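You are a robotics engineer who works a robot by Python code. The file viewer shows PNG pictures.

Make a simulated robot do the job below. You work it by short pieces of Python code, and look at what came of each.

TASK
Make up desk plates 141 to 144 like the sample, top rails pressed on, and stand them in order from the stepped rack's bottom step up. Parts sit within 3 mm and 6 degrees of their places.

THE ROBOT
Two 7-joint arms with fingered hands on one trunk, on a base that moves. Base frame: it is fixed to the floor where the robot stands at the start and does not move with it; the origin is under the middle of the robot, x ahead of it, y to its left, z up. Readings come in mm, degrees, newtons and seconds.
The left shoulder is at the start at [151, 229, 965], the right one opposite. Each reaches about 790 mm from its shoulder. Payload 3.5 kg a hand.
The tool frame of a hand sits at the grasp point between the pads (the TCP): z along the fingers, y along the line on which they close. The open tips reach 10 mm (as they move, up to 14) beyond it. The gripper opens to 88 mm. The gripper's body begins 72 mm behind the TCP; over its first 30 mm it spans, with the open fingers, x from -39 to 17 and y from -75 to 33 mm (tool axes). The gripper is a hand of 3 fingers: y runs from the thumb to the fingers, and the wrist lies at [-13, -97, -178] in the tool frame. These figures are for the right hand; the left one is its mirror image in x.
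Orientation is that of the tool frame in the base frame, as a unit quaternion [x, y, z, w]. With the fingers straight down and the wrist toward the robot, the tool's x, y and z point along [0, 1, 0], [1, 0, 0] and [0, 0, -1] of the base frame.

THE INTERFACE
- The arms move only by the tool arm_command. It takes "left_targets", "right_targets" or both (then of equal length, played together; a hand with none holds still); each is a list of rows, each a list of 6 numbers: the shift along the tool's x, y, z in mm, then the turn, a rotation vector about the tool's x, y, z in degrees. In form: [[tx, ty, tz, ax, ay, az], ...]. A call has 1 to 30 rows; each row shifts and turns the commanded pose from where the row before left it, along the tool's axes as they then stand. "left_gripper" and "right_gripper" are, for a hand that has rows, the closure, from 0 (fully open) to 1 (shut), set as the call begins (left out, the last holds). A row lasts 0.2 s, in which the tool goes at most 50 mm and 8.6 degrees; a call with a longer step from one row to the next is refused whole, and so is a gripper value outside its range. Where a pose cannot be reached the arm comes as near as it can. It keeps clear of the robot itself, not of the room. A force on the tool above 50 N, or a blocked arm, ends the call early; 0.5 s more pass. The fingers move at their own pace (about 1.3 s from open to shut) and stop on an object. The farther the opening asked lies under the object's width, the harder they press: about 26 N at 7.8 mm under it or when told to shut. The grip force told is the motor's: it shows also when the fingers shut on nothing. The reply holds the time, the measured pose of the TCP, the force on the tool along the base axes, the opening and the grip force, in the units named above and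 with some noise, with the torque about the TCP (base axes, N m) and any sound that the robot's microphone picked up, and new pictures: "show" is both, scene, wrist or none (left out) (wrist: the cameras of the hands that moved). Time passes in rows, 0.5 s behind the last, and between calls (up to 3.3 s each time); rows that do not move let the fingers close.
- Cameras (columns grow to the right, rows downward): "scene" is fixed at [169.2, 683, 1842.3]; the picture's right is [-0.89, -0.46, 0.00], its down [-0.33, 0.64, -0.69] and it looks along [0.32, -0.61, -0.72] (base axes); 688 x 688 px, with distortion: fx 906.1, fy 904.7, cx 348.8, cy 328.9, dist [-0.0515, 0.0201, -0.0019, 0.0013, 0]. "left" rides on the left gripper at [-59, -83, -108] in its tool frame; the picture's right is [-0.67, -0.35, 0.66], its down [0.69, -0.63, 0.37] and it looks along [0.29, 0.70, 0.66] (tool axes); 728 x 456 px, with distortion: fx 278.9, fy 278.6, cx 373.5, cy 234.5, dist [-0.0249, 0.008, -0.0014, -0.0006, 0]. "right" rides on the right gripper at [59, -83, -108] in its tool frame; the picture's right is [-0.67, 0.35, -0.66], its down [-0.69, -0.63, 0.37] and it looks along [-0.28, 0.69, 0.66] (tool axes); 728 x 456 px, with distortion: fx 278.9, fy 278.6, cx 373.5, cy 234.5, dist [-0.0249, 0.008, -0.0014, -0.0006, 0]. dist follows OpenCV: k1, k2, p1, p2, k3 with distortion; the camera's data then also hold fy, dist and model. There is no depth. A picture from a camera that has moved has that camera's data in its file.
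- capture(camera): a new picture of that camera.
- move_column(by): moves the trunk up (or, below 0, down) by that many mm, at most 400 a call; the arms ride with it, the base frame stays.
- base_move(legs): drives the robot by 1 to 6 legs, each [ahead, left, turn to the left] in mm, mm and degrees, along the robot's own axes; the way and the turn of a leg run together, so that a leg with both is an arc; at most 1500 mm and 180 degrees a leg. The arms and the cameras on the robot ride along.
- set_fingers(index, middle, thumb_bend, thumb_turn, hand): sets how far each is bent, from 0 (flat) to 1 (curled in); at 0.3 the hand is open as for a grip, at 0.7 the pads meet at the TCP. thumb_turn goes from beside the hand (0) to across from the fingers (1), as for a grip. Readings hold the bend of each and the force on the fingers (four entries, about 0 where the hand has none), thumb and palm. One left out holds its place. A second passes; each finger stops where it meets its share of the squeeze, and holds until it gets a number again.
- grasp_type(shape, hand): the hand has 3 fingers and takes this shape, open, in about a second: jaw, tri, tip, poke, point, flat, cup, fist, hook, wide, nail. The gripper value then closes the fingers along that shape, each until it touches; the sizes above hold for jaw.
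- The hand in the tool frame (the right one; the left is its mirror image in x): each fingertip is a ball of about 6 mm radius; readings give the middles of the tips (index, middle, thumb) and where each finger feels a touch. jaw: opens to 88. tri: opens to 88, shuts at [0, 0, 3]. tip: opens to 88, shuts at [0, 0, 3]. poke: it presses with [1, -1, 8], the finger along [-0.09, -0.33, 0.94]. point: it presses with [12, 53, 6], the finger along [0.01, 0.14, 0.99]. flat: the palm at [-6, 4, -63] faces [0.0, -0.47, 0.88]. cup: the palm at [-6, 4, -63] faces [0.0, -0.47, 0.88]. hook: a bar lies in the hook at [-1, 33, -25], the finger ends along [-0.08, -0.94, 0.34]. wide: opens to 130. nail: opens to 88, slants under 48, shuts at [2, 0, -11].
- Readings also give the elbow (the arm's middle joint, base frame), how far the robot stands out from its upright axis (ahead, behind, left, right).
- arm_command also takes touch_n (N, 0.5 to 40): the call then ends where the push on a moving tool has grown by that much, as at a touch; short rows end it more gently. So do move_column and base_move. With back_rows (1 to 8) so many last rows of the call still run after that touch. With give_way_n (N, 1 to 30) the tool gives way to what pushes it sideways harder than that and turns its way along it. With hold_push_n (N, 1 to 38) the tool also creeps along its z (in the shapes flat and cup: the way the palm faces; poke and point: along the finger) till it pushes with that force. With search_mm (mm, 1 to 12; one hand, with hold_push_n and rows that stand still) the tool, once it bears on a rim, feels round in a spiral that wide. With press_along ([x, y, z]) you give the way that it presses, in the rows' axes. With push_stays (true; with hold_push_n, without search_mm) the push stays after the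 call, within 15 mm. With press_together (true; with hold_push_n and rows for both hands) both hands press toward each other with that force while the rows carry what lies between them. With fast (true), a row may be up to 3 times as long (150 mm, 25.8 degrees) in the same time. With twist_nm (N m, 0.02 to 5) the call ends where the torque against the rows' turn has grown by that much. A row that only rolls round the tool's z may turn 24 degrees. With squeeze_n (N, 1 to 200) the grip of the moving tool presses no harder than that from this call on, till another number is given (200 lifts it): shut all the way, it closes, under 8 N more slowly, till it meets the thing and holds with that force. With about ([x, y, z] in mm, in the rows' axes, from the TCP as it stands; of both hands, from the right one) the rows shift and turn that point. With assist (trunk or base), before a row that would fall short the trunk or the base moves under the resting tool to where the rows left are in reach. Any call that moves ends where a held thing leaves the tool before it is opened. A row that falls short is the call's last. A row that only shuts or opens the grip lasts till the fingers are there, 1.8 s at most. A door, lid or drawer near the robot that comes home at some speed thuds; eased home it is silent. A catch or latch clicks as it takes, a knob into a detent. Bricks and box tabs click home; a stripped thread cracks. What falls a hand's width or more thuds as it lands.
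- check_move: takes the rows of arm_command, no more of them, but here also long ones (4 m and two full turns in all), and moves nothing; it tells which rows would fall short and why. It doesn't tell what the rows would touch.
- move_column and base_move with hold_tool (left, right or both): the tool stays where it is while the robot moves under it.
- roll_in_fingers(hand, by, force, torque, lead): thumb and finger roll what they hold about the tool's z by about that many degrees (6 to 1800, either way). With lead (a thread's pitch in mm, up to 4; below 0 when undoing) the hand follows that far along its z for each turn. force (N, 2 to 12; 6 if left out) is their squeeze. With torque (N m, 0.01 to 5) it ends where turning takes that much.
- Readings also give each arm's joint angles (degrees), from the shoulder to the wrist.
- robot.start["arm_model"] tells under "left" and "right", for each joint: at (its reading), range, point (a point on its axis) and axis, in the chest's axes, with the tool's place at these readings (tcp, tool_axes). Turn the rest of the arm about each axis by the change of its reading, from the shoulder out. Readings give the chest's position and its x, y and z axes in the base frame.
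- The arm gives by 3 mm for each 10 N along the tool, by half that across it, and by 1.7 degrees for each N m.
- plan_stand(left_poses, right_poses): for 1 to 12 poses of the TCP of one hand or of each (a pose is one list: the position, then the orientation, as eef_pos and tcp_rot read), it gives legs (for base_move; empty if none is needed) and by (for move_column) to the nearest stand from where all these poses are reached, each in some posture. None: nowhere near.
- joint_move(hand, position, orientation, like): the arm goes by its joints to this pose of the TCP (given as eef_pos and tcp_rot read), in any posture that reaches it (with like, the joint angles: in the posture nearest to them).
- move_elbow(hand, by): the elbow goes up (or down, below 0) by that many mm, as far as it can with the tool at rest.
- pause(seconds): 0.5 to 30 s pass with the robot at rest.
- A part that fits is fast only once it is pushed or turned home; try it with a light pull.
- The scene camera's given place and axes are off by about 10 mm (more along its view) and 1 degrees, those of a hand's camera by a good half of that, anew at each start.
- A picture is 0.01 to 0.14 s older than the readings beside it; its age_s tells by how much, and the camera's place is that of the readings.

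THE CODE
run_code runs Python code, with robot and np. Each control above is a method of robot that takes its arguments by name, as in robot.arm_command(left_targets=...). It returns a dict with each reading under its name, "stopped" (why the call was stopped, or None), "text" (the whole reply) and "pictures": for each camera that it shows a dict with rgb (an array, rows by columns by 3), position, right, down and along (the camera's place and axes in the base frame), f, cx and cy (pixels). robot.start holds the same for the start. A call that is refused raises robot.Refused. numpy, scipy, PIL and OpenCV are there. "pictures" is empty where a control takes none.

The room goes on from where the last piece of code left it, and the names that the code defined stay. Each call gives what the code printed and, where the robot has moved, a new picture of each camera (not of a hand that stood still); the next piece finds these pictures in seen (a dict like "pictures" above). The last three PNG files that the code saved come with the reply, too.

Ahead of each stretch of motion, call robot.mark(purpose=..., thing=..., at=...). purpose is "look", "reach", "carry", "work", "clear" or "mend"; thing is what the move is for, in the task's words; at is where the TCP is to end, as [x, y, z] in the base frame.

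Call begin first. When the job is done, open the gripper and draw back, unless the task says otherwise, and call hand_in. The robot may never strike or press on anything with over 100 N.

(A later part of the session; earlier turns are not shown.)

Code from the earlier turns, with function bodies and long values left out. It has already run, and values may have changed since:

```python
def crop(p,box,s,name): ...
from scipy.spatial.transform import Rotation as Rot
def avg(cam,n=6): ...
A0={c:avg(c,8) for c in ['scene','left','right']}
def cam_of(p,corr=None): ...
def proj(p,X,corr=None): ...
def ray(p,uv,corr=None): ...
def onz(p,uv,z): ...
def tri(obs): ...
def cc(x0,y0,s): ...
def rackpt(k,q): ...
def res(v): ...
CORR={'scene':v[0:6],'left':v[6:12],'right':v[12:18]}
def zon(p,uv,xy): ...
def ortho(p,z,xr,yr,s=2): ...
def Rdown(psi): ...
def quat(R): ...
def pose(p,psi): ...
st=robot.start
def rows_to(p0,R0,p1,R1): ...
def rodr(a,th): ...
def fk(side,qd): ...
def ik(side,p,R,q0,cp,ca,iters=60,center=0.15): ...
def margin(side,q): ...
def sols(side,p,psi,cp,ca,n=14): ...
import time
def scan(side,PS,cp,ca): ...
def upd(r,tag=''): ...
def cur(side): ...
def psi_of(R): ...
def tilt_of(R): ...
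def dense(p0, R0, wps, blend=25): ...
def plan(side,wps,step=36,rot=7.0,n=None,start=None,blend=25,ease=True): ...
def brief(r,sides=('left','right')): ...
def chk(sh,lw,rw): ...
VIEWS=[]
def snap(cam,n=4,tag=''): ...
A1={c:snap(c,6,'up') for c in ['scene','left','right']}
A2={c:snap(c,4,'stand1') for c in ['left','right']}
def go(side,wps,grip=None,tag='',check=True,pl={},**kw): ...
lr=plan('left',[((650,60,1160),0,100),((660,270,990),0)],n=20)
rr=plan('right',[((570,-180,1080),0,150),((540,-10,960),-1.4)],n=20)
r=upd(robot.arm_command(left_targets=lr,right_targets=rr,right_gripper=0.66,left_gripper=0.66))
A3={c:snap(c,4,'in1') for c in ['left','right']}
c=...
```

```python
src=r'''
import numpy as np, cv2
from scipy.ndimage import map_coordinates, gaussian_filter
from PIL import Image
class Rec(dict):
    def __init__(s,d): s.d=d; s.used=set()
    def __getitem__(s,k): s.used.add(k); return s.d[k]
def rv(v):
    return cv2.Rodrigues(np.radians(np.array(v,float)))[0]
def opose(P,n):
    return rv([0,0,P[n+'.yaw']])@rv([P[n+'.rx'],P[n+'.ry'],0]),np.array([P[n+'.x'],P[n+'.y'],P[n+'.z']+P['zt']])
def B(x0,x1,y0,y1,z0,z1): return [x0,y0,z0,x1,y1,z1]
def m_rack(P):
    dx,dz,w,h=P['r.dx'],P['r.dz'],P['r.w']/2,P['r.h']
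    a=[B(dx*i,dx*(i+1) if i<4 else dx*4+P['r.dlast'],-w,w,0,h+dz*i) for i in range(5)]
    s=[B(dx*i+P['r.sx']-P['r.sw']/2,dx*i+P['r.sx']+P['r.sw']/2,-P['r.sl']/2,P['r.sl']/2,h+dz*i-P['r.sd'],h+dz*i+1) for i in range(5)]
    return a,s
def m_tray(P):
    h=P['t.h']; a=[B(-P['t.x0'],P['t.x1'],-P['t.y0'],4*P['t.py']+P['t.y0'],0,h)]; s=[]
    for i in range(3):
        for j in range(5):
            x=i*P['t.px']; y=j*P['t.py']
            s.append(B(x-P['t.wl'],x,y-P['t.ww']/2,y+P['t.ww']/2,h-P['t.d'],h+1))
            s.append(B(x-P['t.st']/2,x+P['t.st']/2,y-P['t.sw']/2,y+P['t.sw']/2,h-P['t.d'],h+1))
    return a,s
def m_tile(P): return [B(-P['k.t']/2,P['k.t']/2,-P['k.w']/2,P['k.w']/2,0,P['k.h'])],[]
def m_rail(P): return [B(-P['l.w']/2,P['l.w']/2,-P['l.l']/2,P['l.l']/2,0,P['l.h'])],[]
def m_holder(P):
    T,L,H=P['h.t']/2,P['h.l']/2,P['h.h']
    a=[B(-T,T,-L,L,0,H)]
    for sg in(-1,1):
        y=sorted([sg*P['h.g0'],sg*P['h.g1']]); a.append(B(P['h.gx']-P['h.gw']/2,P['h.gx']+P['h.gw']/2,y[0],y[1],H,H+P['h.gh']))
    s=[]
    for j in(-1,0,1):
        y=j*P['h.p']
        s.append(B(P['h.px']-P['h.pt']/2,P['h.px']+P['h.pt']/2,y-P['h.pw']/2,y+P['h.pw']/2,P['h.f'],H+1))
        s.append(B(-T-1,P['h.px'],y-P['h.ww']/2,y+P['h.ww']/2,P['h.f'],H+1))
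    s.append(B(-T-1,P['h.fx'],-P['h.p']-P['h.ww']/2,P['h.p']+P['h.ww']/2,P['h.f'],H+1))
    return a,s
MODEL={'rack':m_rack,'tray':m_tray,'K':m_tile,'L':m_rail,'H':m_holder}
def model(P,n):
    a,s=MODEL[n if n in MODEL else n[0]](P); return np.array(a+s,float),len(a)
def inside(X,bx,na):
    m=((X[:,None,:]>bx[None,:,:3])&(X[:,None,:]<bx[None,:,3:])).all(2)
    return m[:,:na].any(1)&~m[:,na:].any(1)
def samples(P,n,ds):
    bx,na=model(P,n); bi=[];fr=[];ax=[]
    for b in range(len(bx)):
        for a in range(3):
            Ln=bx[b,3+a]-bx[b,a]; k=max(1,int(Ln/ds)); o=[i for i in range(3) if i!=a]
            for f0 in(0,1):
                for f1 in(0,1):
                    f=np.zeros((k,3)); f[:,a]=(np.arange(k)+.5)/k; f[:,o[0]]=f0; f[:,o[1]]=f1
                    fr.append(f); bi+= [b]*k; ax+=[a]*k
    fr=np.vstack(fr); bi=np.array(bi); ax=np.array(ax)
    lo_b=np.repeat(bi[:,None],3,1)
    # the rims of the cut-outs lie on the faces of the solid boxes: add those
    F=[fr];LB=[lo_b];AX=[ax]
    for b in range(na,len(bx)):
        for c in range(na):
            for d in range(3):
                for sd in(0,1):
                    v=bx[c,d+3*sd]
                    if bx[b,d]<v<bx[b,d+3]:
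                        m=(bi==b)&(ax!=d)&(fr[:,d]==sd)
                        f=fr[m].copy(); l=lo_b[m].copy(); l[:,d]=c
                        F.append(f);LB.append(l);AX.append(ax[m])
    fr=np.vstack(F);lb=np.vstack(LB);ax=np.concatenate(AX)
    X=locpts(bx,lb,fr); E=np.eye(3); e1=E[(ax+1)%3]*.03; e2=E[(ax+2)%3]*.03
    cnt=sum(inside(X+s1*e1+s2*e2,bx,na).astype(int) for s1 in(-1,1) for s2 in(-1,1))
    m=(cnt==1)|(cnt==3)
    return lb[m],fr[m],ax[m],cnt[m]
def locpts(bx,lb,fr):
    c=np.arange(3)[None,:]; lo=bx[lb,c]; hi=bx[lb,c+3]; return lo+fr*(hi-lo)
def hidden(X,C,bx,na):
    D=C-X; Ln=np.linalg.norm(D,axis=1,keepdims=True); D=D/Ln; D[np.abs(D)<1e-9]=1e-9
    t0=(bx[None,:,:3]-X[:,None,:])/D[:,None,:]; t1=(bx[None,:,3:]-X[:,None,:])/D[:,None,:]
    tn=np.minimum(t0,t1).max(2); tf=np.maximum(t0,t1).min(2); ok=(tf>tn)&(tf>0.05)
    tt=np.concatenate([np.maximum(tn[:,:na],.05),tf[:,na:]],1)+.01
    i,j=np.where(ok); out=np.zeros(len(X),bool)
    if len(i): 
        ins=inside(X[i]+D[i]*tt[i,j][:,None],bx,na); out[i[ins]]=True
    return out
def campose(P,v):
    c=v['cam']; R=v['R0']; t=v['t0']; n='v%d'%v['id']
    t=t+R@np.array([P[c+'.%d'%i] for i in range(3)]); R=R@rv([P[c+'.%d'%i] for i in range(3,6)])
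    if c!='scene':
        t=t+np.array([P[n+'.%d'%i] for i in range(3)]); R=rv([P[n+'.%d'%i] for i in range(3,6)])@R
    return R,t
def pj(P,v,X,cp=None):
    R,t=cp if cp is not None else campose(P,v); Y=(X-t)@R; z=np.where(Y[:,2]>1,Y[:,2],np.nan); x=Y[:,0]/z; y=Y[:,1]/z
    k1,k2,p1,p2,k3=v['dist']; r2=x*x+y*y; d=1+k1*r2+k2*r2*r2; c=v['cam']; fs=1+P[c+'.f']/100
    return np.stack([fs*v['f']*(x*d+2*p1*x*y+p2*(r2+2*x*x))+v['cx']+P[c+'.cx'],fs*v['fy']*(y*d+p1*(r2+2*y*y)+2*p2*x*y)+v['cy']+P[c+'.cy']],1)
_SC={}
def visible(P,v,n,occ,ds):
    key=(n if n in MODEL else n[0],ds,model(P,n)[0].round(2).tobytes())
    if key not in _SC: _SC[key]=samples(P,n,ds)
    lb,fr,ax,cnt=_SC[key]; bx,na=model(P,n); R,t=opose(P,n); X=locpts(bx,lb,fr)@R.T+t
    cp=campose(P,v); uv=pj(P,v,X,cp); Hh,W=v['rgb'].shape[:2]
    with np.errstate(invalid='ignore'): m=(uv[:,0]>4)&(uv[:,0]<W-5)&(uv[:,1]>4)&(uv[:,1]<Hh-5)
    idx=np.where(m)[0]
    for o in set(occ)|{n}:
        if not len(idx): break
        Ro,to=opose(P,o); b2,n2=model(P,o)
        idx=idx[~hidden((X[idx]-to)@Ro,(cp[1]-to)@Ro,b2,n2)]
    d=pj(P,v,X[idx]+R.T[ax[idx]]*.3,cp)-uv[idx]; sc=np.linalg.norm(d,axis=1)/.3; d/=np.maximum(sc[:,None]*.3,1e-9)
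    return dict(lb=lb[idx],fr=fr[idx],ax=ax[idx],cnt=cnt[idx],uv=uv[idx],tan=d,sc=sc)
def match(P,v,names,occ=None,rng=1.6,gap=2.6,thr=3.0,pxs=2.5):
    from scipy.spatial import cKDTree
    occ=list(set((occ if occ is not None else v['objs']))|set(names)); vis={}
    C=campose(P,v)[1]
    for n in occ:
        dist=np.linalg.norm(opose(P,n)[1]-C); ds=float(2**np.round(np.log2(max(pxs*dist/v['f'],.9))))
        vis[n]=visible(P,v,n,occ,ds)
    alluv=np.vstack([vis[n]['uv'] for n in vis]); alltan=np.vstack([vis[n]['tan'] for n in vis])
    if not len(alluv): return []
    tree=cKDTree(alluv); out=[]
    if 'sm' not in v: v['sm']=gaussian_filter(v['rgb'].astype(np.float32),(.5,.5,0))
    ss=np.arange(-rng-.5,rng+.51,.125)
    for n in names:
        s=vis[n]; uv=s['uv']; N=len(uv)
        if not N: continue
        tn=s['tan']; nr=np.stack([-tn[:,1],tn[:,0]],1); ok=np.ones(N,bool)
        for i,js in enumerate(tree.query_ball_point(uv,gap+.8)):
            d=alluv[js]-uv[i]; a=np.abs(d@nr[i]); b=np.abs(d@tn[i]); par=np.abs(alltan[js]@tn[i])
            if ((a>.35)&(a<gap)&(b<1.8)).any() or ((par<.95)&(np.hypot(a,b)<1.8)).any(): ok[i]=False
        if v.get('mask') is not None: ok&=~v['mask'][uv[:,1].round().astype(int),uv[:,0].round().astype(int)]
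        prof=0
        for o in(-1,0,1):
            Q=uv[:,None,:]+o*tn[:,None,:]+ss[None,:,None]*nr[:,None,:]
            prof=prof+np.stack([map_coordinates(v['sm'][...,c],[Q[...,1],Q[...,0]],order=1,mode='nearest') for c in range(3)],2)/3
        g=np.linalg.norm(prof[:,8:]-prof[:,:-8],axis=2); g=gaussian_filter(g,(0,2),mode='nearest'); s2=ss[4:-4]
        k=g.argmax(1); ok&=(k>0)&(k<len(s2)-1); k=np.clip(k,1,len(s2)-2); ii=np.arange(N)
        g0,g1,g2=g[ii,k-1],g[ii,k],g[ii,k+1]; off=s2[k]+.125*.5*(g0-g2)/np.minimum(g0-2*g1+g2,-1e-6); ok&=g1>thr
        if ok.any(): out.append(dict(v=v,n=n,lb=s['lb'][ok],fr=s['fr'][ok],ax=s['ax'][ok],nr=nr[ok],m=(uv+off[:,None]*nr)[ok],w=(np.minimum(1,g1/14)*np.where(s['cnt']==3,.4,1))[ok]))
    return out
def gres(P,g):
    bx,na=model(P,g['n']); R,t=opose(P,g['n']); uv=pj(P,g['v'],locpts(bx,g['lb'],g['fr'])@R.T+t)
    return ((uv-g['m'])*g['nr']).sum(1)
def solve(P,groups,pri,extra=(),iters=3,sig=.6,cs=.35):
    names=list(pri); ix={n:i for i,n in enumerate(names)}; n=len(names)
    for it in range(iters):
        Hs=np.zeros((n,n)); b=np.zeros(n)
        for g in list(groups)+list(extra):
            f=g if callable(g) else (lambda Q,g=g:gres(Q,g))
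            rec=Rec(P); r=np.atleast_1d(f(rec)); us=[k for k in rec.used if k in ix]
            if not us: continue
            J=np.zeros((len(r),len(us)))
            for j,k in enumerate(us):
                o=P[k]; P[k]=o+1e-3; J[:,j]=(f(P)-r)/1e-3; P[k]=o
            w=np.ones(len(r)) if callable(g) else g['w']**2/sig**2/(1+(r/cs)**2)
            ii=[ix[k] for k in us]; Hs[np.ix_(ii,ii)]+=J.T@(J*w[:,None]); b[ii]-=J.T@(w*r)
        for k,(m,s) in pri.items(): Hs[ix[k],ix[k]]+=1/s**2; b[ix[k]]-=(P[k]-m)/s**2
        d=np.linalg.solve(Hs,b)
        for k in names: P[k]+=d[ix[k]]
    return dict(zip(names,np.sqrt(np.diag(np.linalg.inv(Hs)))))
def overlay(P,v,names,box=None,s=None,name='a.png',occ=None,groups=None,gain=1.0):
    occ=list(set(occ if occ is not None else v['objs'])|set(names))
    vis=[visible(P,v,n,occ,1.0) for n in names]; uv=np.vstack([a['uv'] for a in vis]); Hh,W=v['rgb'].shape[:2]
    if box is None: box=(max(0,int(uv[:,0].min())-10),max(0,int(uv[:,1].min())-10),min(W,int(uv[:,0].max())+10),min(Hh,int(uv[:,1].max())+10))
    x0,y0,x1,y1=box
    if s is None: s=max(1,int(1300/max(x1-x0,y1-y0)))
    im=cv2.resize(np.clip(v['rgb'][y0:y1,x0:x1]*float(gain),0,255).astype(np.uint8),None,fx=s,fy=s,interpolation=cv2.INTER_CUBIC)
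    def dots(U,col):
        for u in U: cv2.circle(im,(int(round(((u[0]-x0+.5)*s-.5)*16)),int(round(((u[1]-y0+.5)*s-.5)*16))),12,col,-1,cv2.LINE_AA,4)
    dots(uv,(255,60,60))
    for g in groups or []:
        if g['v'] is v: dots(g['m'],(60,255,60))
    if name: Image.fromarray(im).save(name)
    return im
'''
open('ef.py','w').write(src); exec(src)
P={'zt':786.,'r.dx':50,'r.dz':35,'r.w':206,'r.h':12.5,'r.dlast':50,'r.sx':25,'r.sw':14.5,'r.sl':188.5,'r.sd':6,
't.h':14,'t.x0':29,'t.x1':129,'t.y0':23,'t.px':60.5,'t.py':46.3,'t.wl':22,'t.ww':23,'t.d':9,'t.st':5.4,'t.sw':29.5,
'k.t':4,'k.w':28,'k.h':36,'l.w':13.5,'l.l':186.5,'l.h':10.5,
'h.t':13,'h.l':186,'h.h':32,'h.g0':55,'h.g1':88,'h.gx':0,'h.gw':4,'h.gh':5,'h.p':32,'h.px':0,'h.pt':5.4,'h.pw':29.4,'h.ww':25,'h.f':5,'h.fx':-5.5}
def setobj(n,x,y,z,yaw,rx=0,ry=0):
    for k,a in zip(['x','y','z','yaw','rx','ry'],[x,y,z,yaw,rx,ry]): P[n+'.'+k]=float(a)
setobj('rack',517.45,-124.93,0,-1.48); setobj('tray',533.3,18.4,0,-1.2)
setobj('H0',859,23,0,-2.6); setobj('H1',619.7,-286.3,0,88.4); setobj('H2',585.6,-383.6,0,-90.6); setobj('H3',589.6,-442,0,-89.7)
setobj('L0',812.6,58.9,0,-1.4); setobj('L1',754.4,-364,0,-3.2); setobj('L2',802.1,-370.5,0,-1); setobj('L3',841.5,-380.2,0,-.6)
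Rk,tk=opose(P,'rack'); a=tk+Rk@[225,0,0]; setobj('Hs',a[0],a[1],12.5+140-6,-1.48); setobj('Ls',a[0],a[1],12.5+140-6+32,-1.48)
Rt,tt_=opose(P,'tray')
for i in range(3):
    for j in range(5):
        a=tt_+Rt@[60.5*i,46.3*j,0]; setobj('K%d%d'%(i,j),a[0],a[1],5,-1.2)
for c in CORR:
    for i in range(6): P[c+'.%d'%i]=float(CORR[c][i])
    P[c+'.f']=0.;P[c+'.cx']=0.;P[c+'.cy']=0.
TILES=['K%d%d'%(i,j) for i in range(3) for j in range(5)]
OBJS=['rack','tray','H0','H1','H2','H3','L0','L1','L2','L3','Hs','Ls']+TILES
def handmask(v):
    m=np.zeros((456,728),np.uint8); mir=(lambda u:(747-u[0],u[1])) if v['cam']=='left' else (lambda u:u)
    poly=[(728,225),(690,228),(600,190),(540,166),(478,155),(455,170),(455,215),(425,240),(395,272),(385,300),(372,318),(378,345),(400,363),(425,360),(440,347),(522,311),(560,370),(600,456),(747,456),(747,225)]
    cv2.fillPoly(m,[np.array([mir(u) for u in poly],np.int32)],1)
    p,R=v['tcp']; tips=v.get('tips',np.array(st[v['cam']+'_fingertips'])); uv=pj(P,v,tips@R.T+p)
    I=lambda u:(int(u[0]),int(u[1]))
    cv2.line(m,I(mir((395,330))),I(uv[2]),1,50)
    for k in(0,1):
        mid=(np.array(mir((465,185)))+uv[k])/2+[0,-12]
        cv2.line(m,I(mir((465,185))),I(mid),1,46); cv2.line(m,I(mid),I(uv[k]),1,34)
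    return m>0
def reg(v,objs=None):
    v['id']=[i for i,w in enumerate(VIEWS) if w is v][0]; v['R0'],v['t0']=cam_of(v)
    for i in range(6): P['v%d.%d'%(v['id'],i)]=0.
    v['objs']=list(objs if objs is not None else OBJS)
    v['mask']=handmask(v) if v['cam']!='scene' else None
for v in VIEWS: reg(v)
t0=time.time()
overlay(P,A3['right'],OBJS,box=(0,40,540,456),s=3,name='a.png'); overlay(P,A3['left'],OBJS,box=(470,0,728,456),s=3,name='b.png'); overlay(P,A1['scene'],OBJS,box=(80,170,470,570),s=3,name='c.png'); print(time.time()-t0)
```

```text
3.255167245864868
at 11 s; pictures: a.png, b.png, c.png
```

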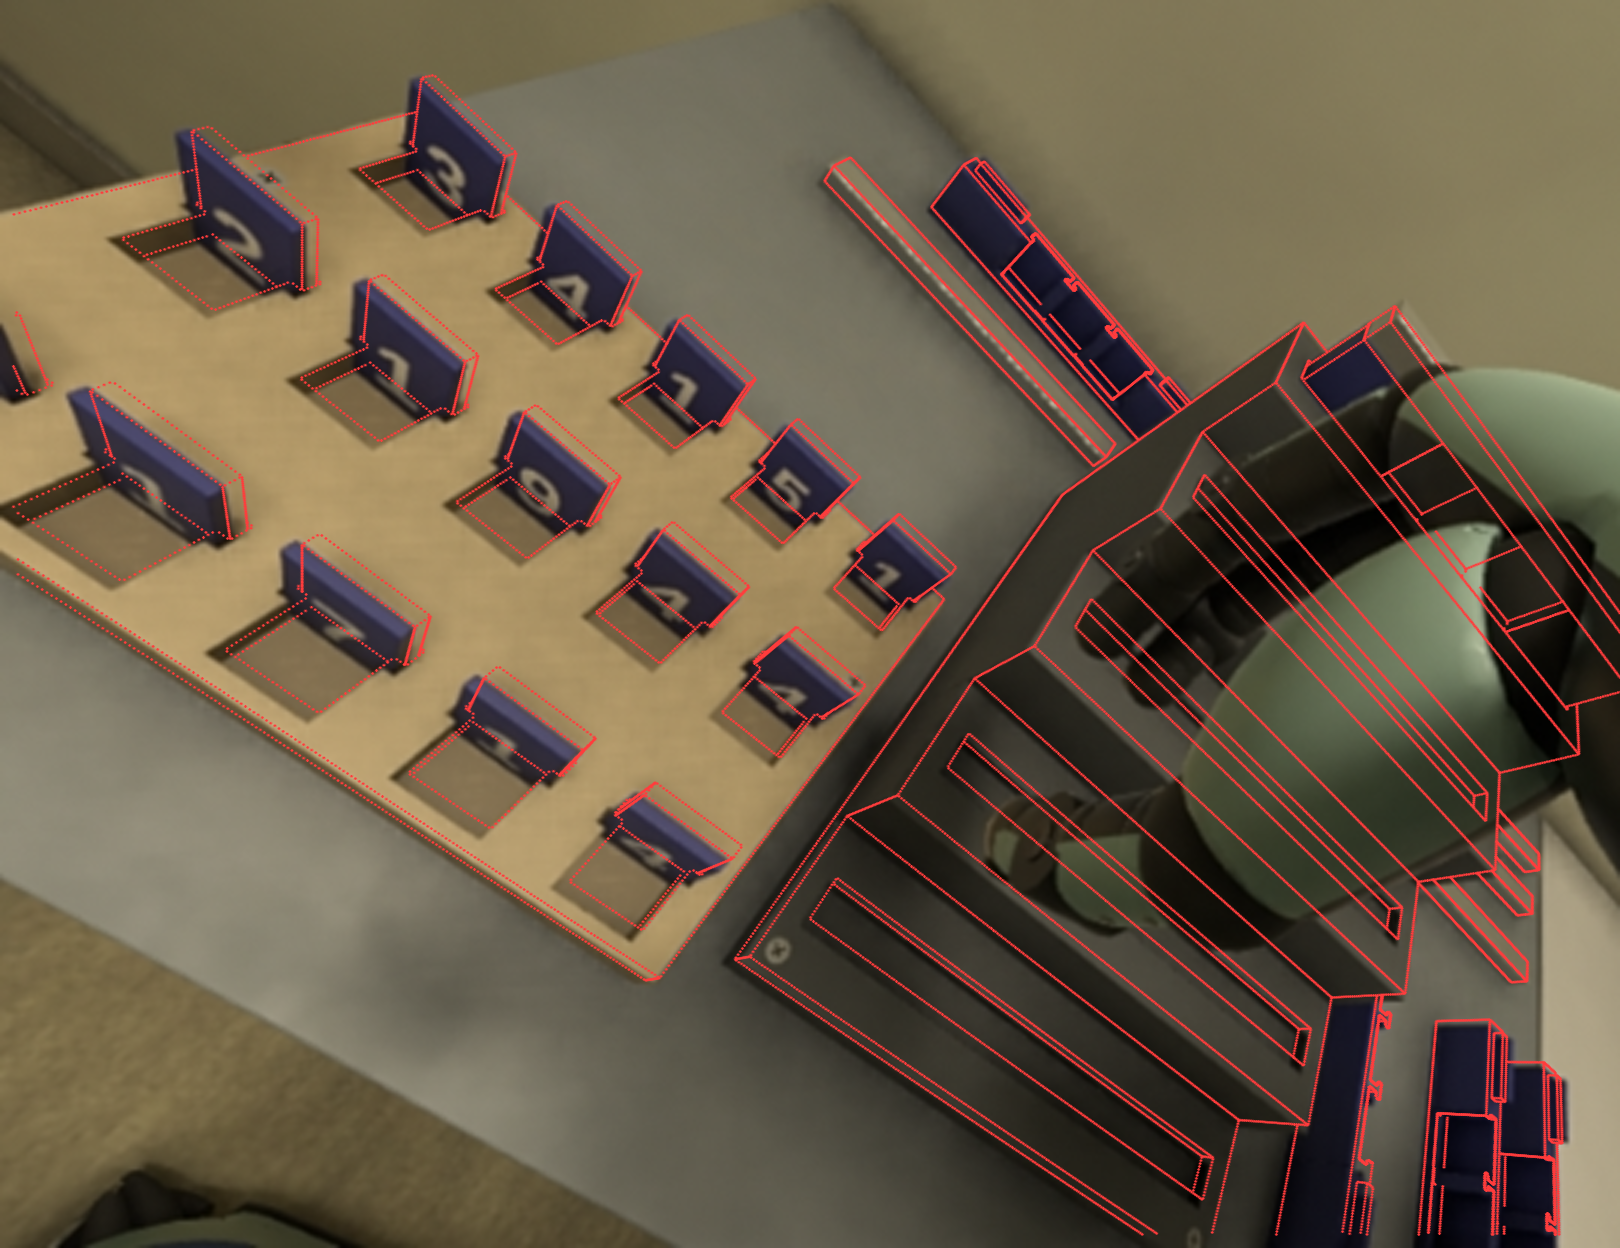

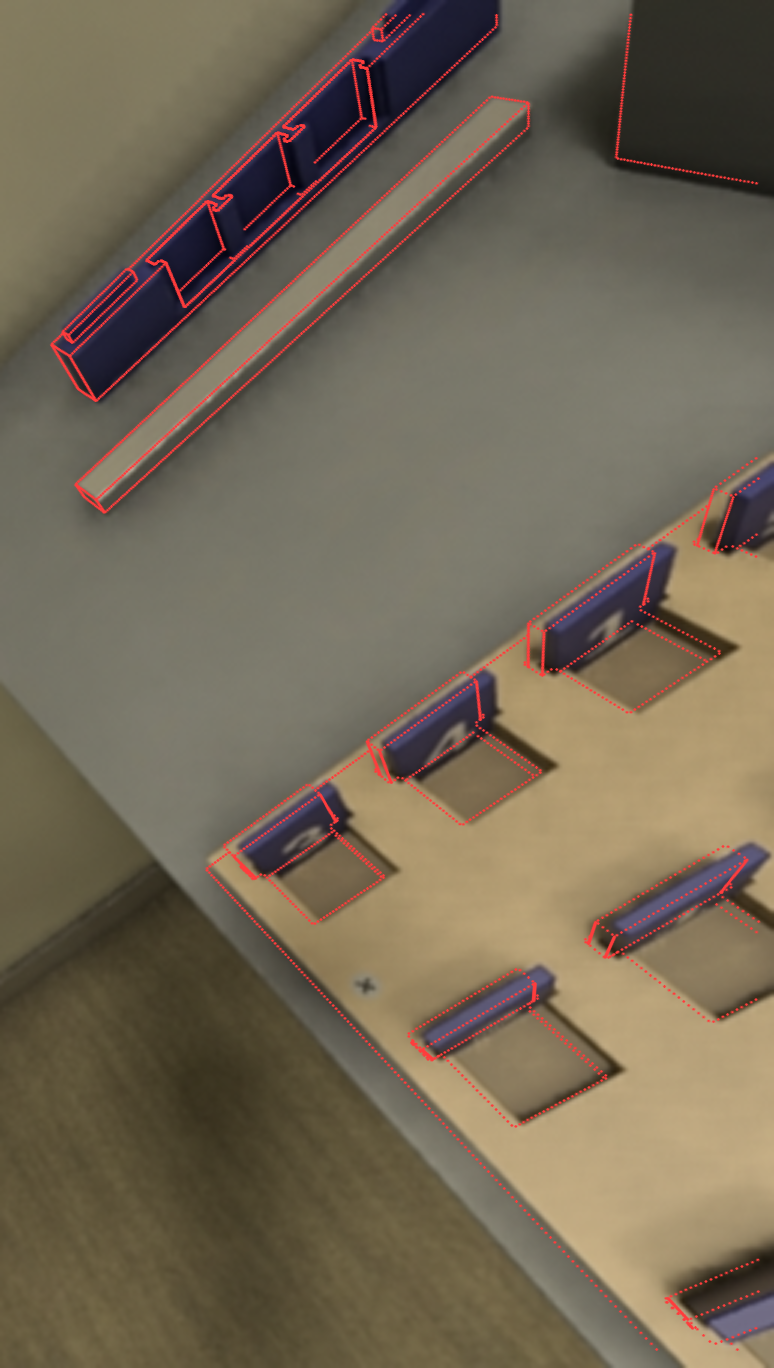

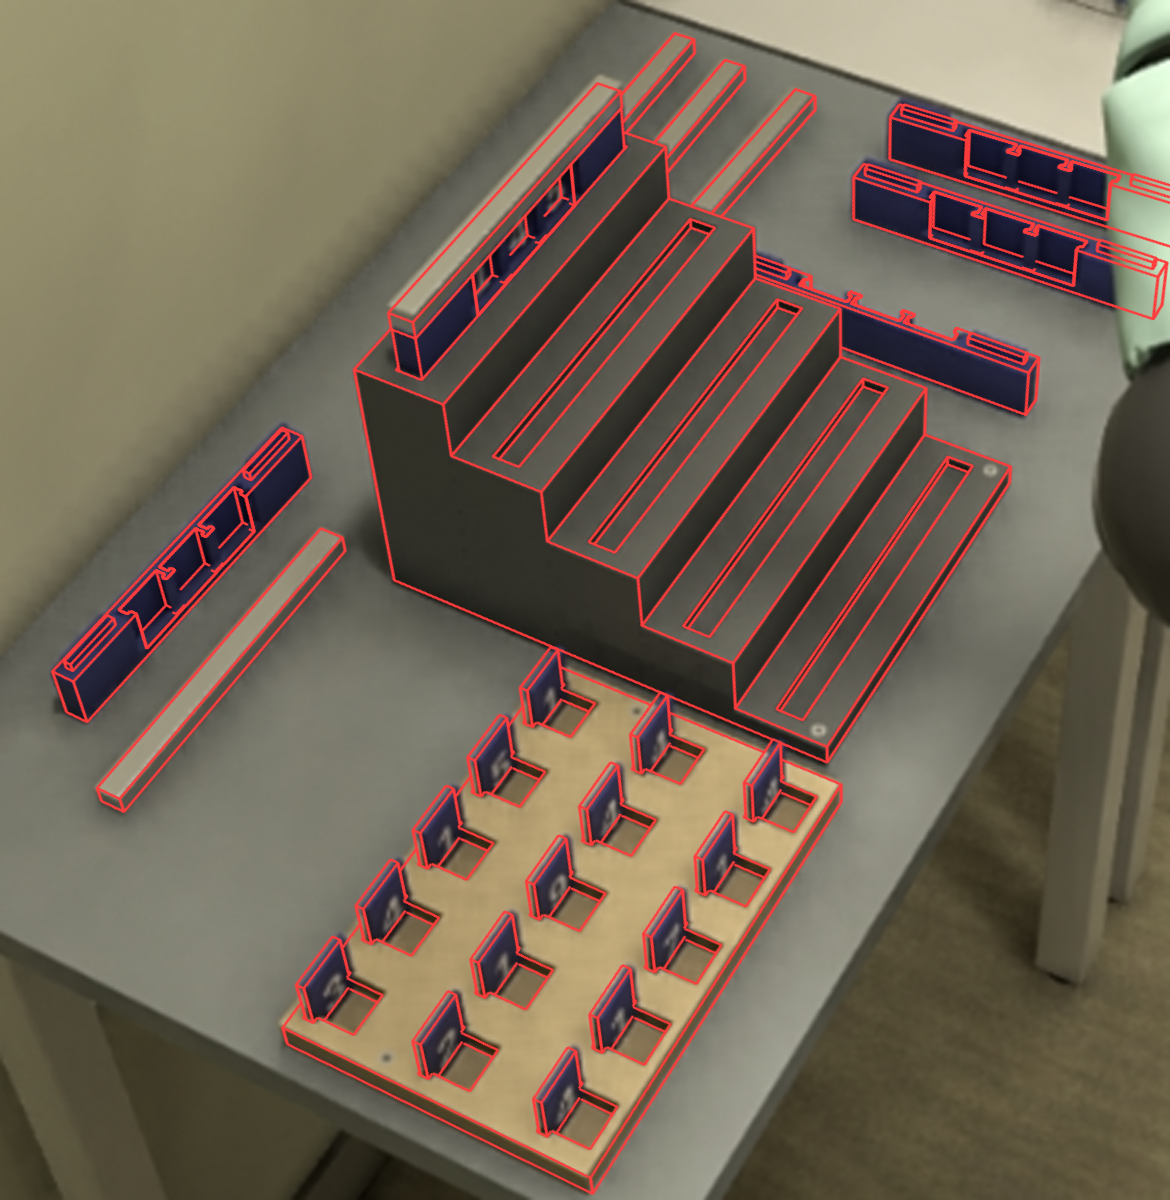

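```python
def m_holder(P):
    T,L,H=P['h.t']/2,P['h.l']/2,P['h.h']; f=P['h.f']; p=P['h.p']; xb=P['h.px']+P['h.pt']/2; xf=P['h.px']-P['h.pt']/2; pw=P['h.pw']/2; ww=P['h.ww']/2
    a=[B(-T,T,-L,L,0,f),B(xb,T,-p-pw,p+pw,f,H)]
    for sg in(-1,1):
        Y=lambda u,w:sorted([sg*u,sg*w])
        a.append(B(P['h.gx']-P['h.gw']/2,P['h.gx']+P['h.gw']/2,*Y(P['h.g0'],P['h.g1']),H,H+P['h.gh']))
        a.append(B(-T,T,*Y(p+pw,L),f,H)); a.append(B(-T,xf,*Y(p+ww,p+pw),f,H))
        a.append(B(xf,xb,*Y(pw,p-pw),f,H)); a.append(B(P['h.fx'],xf,*Y(ww,p-ww),f,H))
    return a,[]
MODEL['H']=m_holder; P['h.fx']=-6.4
def ptres(v,n,fn,uv,sig=.5):
    def f(Q):
        R,t=opose(Q,n); return ((pj(Q,v,(R@np.array(fn(Q))+t)[None])[0]-uv)/sig)
    return f
def well(i,j,s): return lambda Q:[i*Q['t.px']-Q['t.wl'],j*Q['t.py']+s*Q['t.ww']/2,Q['t.h']]
c1=cc(0,150,5); c2=cc(530,150,5); ex=[]
for (i,j,s,u) in [(0,0,-1,(1052,1017)),(0,0,1,(918,928)),(0,1,1,(650,747)),(0,1,-1,(800,848)),(0,2,1,(344,538)),(0,2,-1,(514,655)),(0,3,-1,(187,434)),(1,2,1,(738,292)),(1,2,-1,(868,394)),(2,2,1,(1017,118)),(2,2,-1,(1117,209))]:
    ex.append(ptres(A3['right'],'tray',well(i,j,s),c1(*u),.2))
for (i,j,s,u) in [(2,4,1,(240,787)),(2,4,-1,(367,700)),(2,3,1,(486,625)),(2,3,-1,(633,525)),(2,2,1,(765,439)),(2,2,-1,(933,328)),(1,4,1,(572,1123)),(1,4,-1,(743,1032))]:
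    ex.append(ptres(A3['left'],'tray',well(i,j,s),c2(*u),.2))
m=np.zeros((688,688),np.uint8); cv2.fillPoly(m,[np.array([(440,0),(440,380),(688,688),(688,0)],np.int32)],1); A1['scene']['mask']=m>0
A0['scene']['objs']=[]
def campri(cams=('scene','left','right')):
    pr={}
    for c in cams:
        sg=[6,6,10,.8,.8,.8] if c=='scene' else [3,3,4,.5,.5,.5]
        for i in range(6): pr[c+'.%d'%i]=(0,sg[i])
        pr[c+'.cx']=(0,.5); pr[c+'.cy']=(0,.5); pr[c+'.f']=(0,.15)
    return pr
def viewpri(vs,sp=.5,sr=.08):
    return {'v%d.%d'%(v['id'],i):(0,sp if i<3 else sr) for v in vs if v['cam']!='scene' for i in range(6)}
def objpri(ns,keys=('x','y','yaw'),s=5): return {n+'.'+k:(P[n+'.'+k],s) for n in ns for k in keys}
def dimpri(pre,s=1.5,skip=()): return {k:(P[k],s) for k in P if k[:2] in pre and k not in skip}
def matchall(vs,names=None,**kw):
    G=[]
    for v in vs:
        ns=[n for n in (names or v['objs']) if n in v['objs']]
        if ns: G+=match(P,v,ns,**kw)
    return G
def report(G):
    for i in sorted({g['v']['id'] for g in G}):
        r=np.concatenate([gres(P,g) for g in G if g['v']['id']==i]); v=VIEWS[i]
        print(i,v['cam'],v['tag'],len(r),'med %.2f'%np.median(np.abs(r)),np.array([P['v%d.%d'%(i,k)] for k in range(6)]))
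def show(pre): print({k:round(P[k],2) for k in P if k.startswith(pre)})
t0=time.time()
for it in range(5):
    G=matchall([v for v in VIEWS if v['tag']!='in1' or it>1],['rack','tray','L0','L1','L2','L3','H0','H1','H2','H3'],rng=2.5 if it<3 else 1.6,gap=3.5 if it<3 else 2.6)
    pr={**campri(),**viewpri(VIEWS),**objpri(['rack','tray','L0','L1','L2','L3','H0','H1','H2','H3']),**dimpri(('r.','t.'),1,('t.st','t.sw')),**dimpri(('l.',),.5),**{k:(P[k],.5) for k in['h.t','h.l','h.h']},'zt':(P['zt'],5)}
    sd=solve(P,G,pr,ex,cs=1.0 if it<3 else .4)
    Rt,tt_=opose(P,'tray')
    for i in range(3):
        for j in range(5):
            a=tt_+Rt@[P['t.px']*i,P['t.py']*j,0]; setobj('K%d%d'%(i,j),a[0],a[1],5,P['tray.yaw'])
report(G); print(time.time()-t0)
for k in ['zt','r.','t.','l.','left','right','scene','rack','tray']: show(k)
print({k:round(sd[k],2) for k in sd if k.startswith(('right','left','zt','tray'))})
overlay(P,A3['right'],OBJS,box=(0,40,540,456),s=3,name='a.png',groups=G); overlay(P,A3['left'],OBJS,box=(470,0,728,456),s=3,name='b.png',groups=G);
```

```text
1 left start 1838 med 0.07 [ 0.41  0.11 -0.7   0.   -0.01  0.04]
2 right start 1664 med 0.11 [-0.52 -0.42  0.14  0.02 -0.   -0.02]
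3 scene up 2109 med 0.07 [0. 0. 0. 0. 0. 0.]
4 left up 1568 med 0.10 [-0.42 -0.32  0.97 -0.14 -0.03 -0.01]
5 right up 1639 med 0.07 [ 0.26 -0.01 -0.06  0.01  0.06 -0.03]
6 left stand1 1446 med 0.16 [-0.12  0.23 -0.67  0.1  -0.02 -0.07]
7 right stand1 810 med 0.09 [ 0.18  0.26 -0.13  0.07 -0.01  0.02]
8 left in1 398 med 0.10 [0.04 0.11 0.42 0.05 0.08 0.04]
9 right in1 1673 med 0.12 [ 0.15  0.05  0.04 -0.1  -0.04  0.03]
12.434871196746826
{'zt': np.float64(782.64)}
{'r.dx': np.float64(49.93), 'r.dz': np.float64(34.98), 'r.w': np.float64(207.71), 'r.h': np.float64(14.97), 'r.dlast': np.float64(49.54), 'r.sx': np.float64(24.93), 'r.sw': np.float64(15.86), 'r.sl': np.float64(189.53), 'r.sd': np.float64(0.14)}
{'t.h': np.float64(17.2), 't.x0': np.float64(26.67), 't.x1': np.float64(131.09), 't.y0': np.float64(24.13), 't.px': np.float64(59.9), 't.py': np.float64(45.92), 't.wl': np.float64(21.62), 't.ww': np.float64(24.93), 't.d': np.float64(12.4), 't.st': 5.4, 't.sw': 29.5}
{'l.w': np.float64(14.8), 'l.l': np.float64(187.4), 'l.h': np.float64(12.61)}
{'left.0': np.float64(-2.81), 'left.1': np.float64(4.93), 'left.2': np.float64(-1.81), 'left.3': np.float64(-0.52), 'left.4': np.float64(0.12), 'left.5': np.float64(0.24), 'left.f': np.float64(0.02), 'left.cx': np.float64(-0.32), 'left.cy': np.float64(-0.73)}
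{'right.0': np.float64(3.41), 'right.1': np.float64(1.46), 'right.2': np.float64(5.48), 'right.3': np.float64(-0.31), 'right.4': np.float64(-0.14), 'right.5': np.float64(0.15), 'right.f': np.float64(-0.01), 'right.cx': np.float64(-0.4), 'right.cy': np.float64(-0.36)}
{'scene.0': np.float64(-3.41), 'scene.1': np.float64(-0.7), 'scene.2': np.float64(8.91), 'scene.3': np.float64(-0.96), 'scene.4': np.float64(0.49), 'scene.5': np.float64(0.77), 'scene.f': np.float64(-0.04), 'scene.cx': np.float64(0.03), 'scene.cy': np.float64(-0.12)}
{'rack.x': np.float64(514.87), 'rack.y': np.float64(-125.98), 'rack.z': 0.0, 'rack.yaw': np.float64(-1.46), 'rack.rx': 0.0, 'rack.ry': 0.0}
{'tray.x': np.float64(529.29), 'tray.y': np.float64(17.7), 'tray.z': 0.0, 'tray.yaw': np.float64(-1.5), 'tray.rx': 0.0, 'tray.ry': 0.0}
{'left.0': np.float64(1.67), 'left.1': np.float64(1.4), 'left.2': np.float64(1.86), 'left.3': np.float64(0.07), 'left.4': np.float64(0.07), 'left.5': np.float64(0.06), 'left.cx': np.float64(0.29), 'left.cy': np.float64(0.28), 'left.f': np.float64(0.1), 'right.0': np.float64(1.63), 'right.1': np.float64(1.41), 'right.2': np.float64(1.84), 'right.3': np.float64(0.07), 'right.4': np.float64(0.06), 'right.5': np.float64(0.06), 'right.cx': np.float64(0.25), 'right.cy': np.float64(0.24), 'right.f': np.float64(0.1), 'tray.x': np.float64(1.35), 'tray.y': np.float64(1.28), 'tray.yaw': np.float64(0.07), 'zt': np.float64(2.11)}
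at 11 s; pictures: a.png, b.png
```

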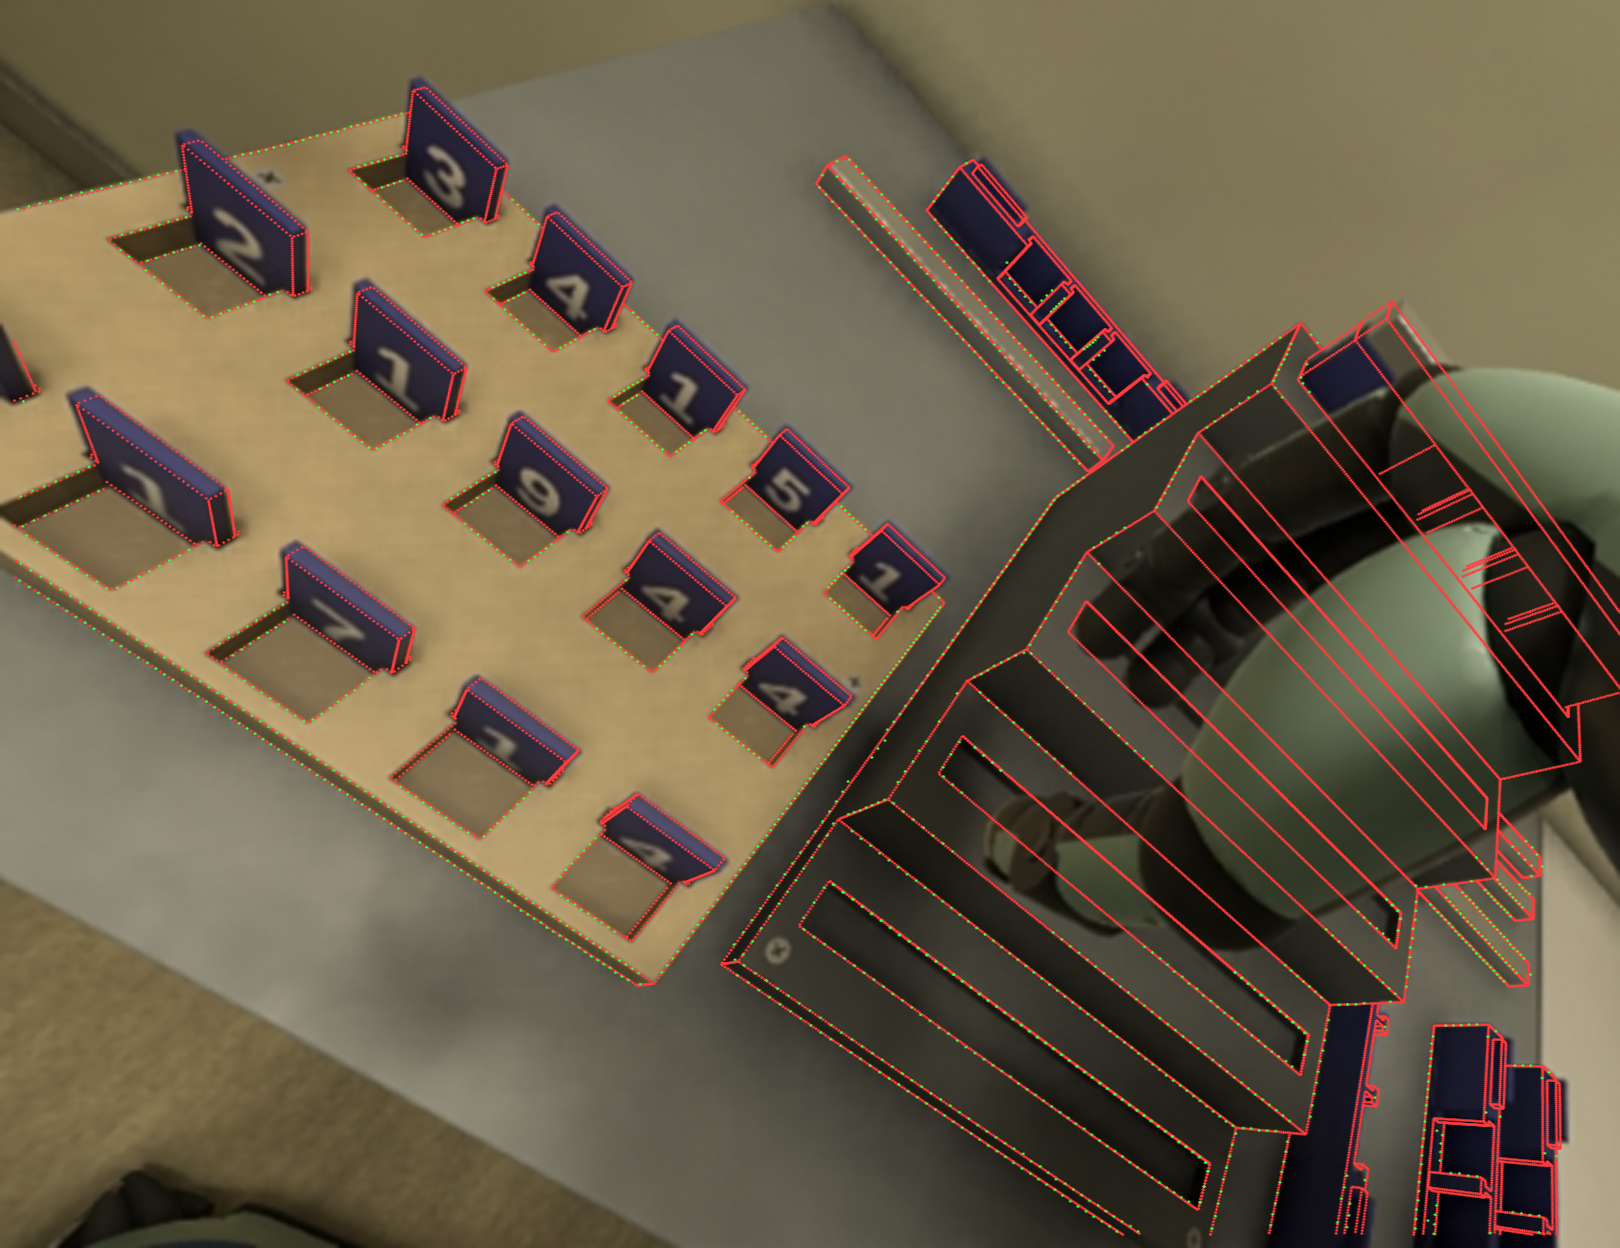

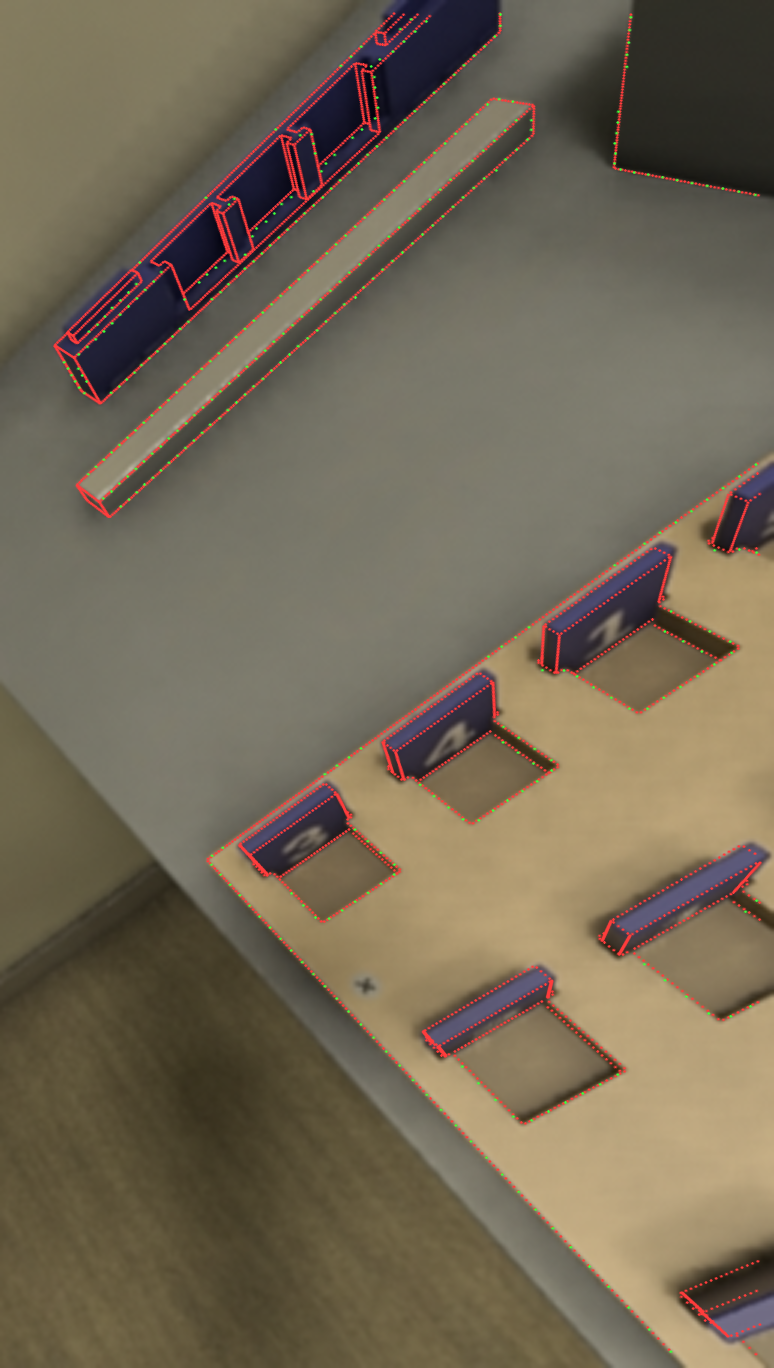

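```python
def show(pre): print(' '.join('%s=%.2f'%(k,P[k]) for k in P if k.startswith(pre)))
P['r.sd']=6.; P['k.h']=40.; P['k.t']=4.4; P['h.h']=35.; P['h.gh']=6.; P['h.f']=6.5; P['h.t']=14.
P['Hs.z']=P['r.h']+140-6; P['Ls.z']=P['Hs.z']+35
Rk,tk=opose(P,'rack'); a=tk+Rk@[225,0,0]
for n in['Hs','Ls']: P[n+'.x'],P[n+'.y']=a[0],a[1]
P['h.fx']=-6.9
PARTS=['L0','L1','L2','L3','H0','H1','H2','H3']
def tilepri():
    pr={}
    for n in TILES: pr.update({n+'.x':(P[n+'.x'],.7),n+'.y':(P[n+'.y'],.7),n+'.yaw':(P['tray.yaw'],.7),n+'.ry':(0,1.5)})
    return pr
t0=time.time()
for it in range(5):
    G=matchall(VIEWS,['rack','tray','Hs','Ls']+PARTS+TILES,rng=1.6 if it<3 else 1.2,gap=2.6 if it<3 else 2.2)
    pr={**campri(),**viewpri(VIEWS),**objpri(['rack','tray']+PARTS),**objpri(['Hs','Ls'],('x','y','z','yaw'),1),**tilepri(),**dimpri(('r.','t.'),.5),**dimpri(('l.','k.','h.'),.5),'zt':(P['zt'],5)}
    sd=solve(P,G,pr,cs=.6 if it<3 else .3,iters=2)
report(G); print(time.time()-t0)
for k in ['zt','r.','t.','l.','k.','h.','left','right','scene','rack','tray','Hs','Ls']+PARTS: show(k)
for n in TILES: print(n,np.array([P[n+'.'+k] for k in['x','y','yaw','ry']]))
overlay(P,A3['right'],OBJS,box=(0,130,270,380),s=5,name='a.png',groups=G); overlay(P,A3['left'],OBJS,box=(480,0,660,180),s=7,name='b.png',groups=G,gain=1.6)
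ims=[]
for v in(A0['right'],A3['right']):
    p,R=v['tcp']; tips=v.get('tips',np.array(st['right_fingertips'])); X=tips@R.T+p; uv=pj(P,v,X); C=campose(P,v)[1]
    im=cv2.resize(np.clip(v['rgb'][190:420,280:440]*1.8,0,255).astype(np.uint8),None,fx=5,fy=5,interpolation=cv2.INTER_CUBIC)
    for u,x in zip(uv,X): cv2.circle(im,(int((u[0]-280+.5)*5),int((u[1]-190+.5)*5)),int(5*6*279/np.linalg.norm(x-C)),(255,0,0),1,cv2.LINE_AA)
    ims.append(im)
Image.fromarray(np.hstack(ims)).save('c.png')
```

```text
1 left start 1892 med 0.08 [ 0.39  0.17 -0.71  0.01 -0.    0.03]
2 right start 1783 med 0.08 [-0.49 -0.42  0.28  0.02  0.02 -0.02]
3 scene up 2264 med 0.08 [0. 0. 0. 0. 0. 0.]
4 left up 1475 med 0.08 [-0.35 -0.41  1.13 -0.12 -0.01 -0.01]
5 right up 1728 med 0.08 [ 0.16  0.08 -0.09  0.    0.05 -0.04]
6 left stand1 1505 med 0.12 [-0.02  0.19 -0.59  0.1  -0.01 -0.07]
7 right stand1 916 med 0.09 [ 0.09  0.33 -0.21  0.06 -0.02  0.02]
8 left in1 665 med 0.11 [-0.1   0.18  0.19  0.02  0.02  0.05]
9 right in1 2249 med 0.08 [ 0.32 -0.11  0.01 -0.07 -0.05  0.03]
13.996474027633667
zt=782.51
r.dx=49.95 r.dz=34.99 r.w=207.69 r.h=15.02 r.dlast=49.54 r.sx=24.79 r.sw=15.54 r.sl=189.32 r.sd=6.13
t.h=17.23 t.x0=26.23 t.x1=131.64 t.y0=24.05 t.px=60.03 t.py=45.97 t.wl=21.42 t.ww=25.09 t.d=12.70 t.st=5.35 t.sw=31.25
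l.w=14.78 l.l=187.45 l.h=12.63
k.t=3.76 k.w=29.43 k.h=38.74
h.t=13.94 h.l=187.04 h.h=32.81 h.g0=55.09 h.g1=88.69 h.gx=0.12 h.gw=3.63 h.gh=8.52 h.p=34.02 h.px=-0.74 h.pt=6.29 h.pw=30.08 h.ww=26.68 h.f=6.62 h.fx=-4.83
left.0=-2.71 left.1=4.73 left.2=-1.44 left.3=-0.50 left.4=0.10 left.5=0.25 left.f=-0.02 left.cx=-0.30 left.cy=-0.56
right.0=3.59 right.1=1.41 right.2=5.63 right.3=-0.32 right.4=-0.12 right.5=0.17 right.f=-0.00 right.cx=-0.35 right.cy=-0.32
scene.0=-3.29 scene.1=-1.02 scene.2=8.14 scene.3=-0.97 scene.4=0.47 scene.5=0.82 scene.f=0.00 scene.cx=0.00 scene.cy=-0.05
rack.x=515.33 rack.y=-126.16 rack.z=0.00 rack.yaw=-1.48 rack.rx=0.00 rack.ry=0.00
tray.x=529.36 tray.y=17.54 tray.z=0.00 tray.yaw=-1.53 tray.rx=0.00 tray.ry=0.00
Hs.x=740.02 Hs.y=-131.97 Hs.z=146.87 Hs.yaw=-1.93 Hs.rx=0.00 Hs.ry=0.00
Ls.x=740.18 Ls.y=-132.12 Ls.z=182.68 Ls.yaw=-1.49 Ls.rx=0.00 Ls.ry=0.00
L0.x=809.49 L0.y=57.85 L0.z=0.00 L0.yaw=-1.44 L0.rx=0.00 L0.ry=0.00
L1.x=753.04 L1.y=-366.58 L1.z=0.00 L1.yaw=-2.53 L1.rx=0.00 L1.ry=0.00
L2.x=799.62 L2.y=-372.50 L2.z=0.00 L2.yaw=-0.49 L2.rx=0.00 L2.ry=0.00
L3.x=838.38 L3.y=-381.98 L3.z=0.00 L3.yaw=-0.22 L3.rx=0.00 L3.ry=0.00
H0.x=856.79 H0.y=20.96 H0.z=0.00 H0.yaw=-2.55 H0.rx=0.00 H0.ry=0.00
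H1.x=618.70 H1.y=-288.64 H1.z=0.00 H1.yaw=87.84 H1.rx=0.00 H1.ry=0.00
H2.x=584.22 H2.y=-386.51 H2.z=0.00 H2.yaw=-91.34 H2.rx=0.00 H2.ry=0.00
H3.x=588.74 H3.y=-444.92 H3.z=0.00 H3.yaw=-90.35 H3.rx=0.00 H3.ry=0.00
K00 [529.1   17.59  -1.57   0.2 ]
K01 [530.3   63.37  -1.37   0.28]
K02 [531.59 109.36  -1.4    0.2 ]
K03 [532.75 155.56  -1.67   0.29]
K04 [534.04 201.94  -0.97  -0.13]
K10 [589.08  16.05  -1.49   0.04]
K11 [590.35  61.86  -1.46  -0.03]
K12 [591.58 107.83  -1.43   0.04]
K13 [592.78 153.87  -1.63   0.26]
K14 [594.01 200.62  -1.55   0.46]
K20 [648.97  14.39  -1.53   0.16]
K21 [650.19  60.24  -1.34   0.13]
K22 [651.41 106.2   -1.34   0.19]
K23 [652.74 152.23  -1.51   0.11]
K24 [653.98 198.28  -1.52   0.12]
at 11 s; pictures: a.png, b.png, c.png
```

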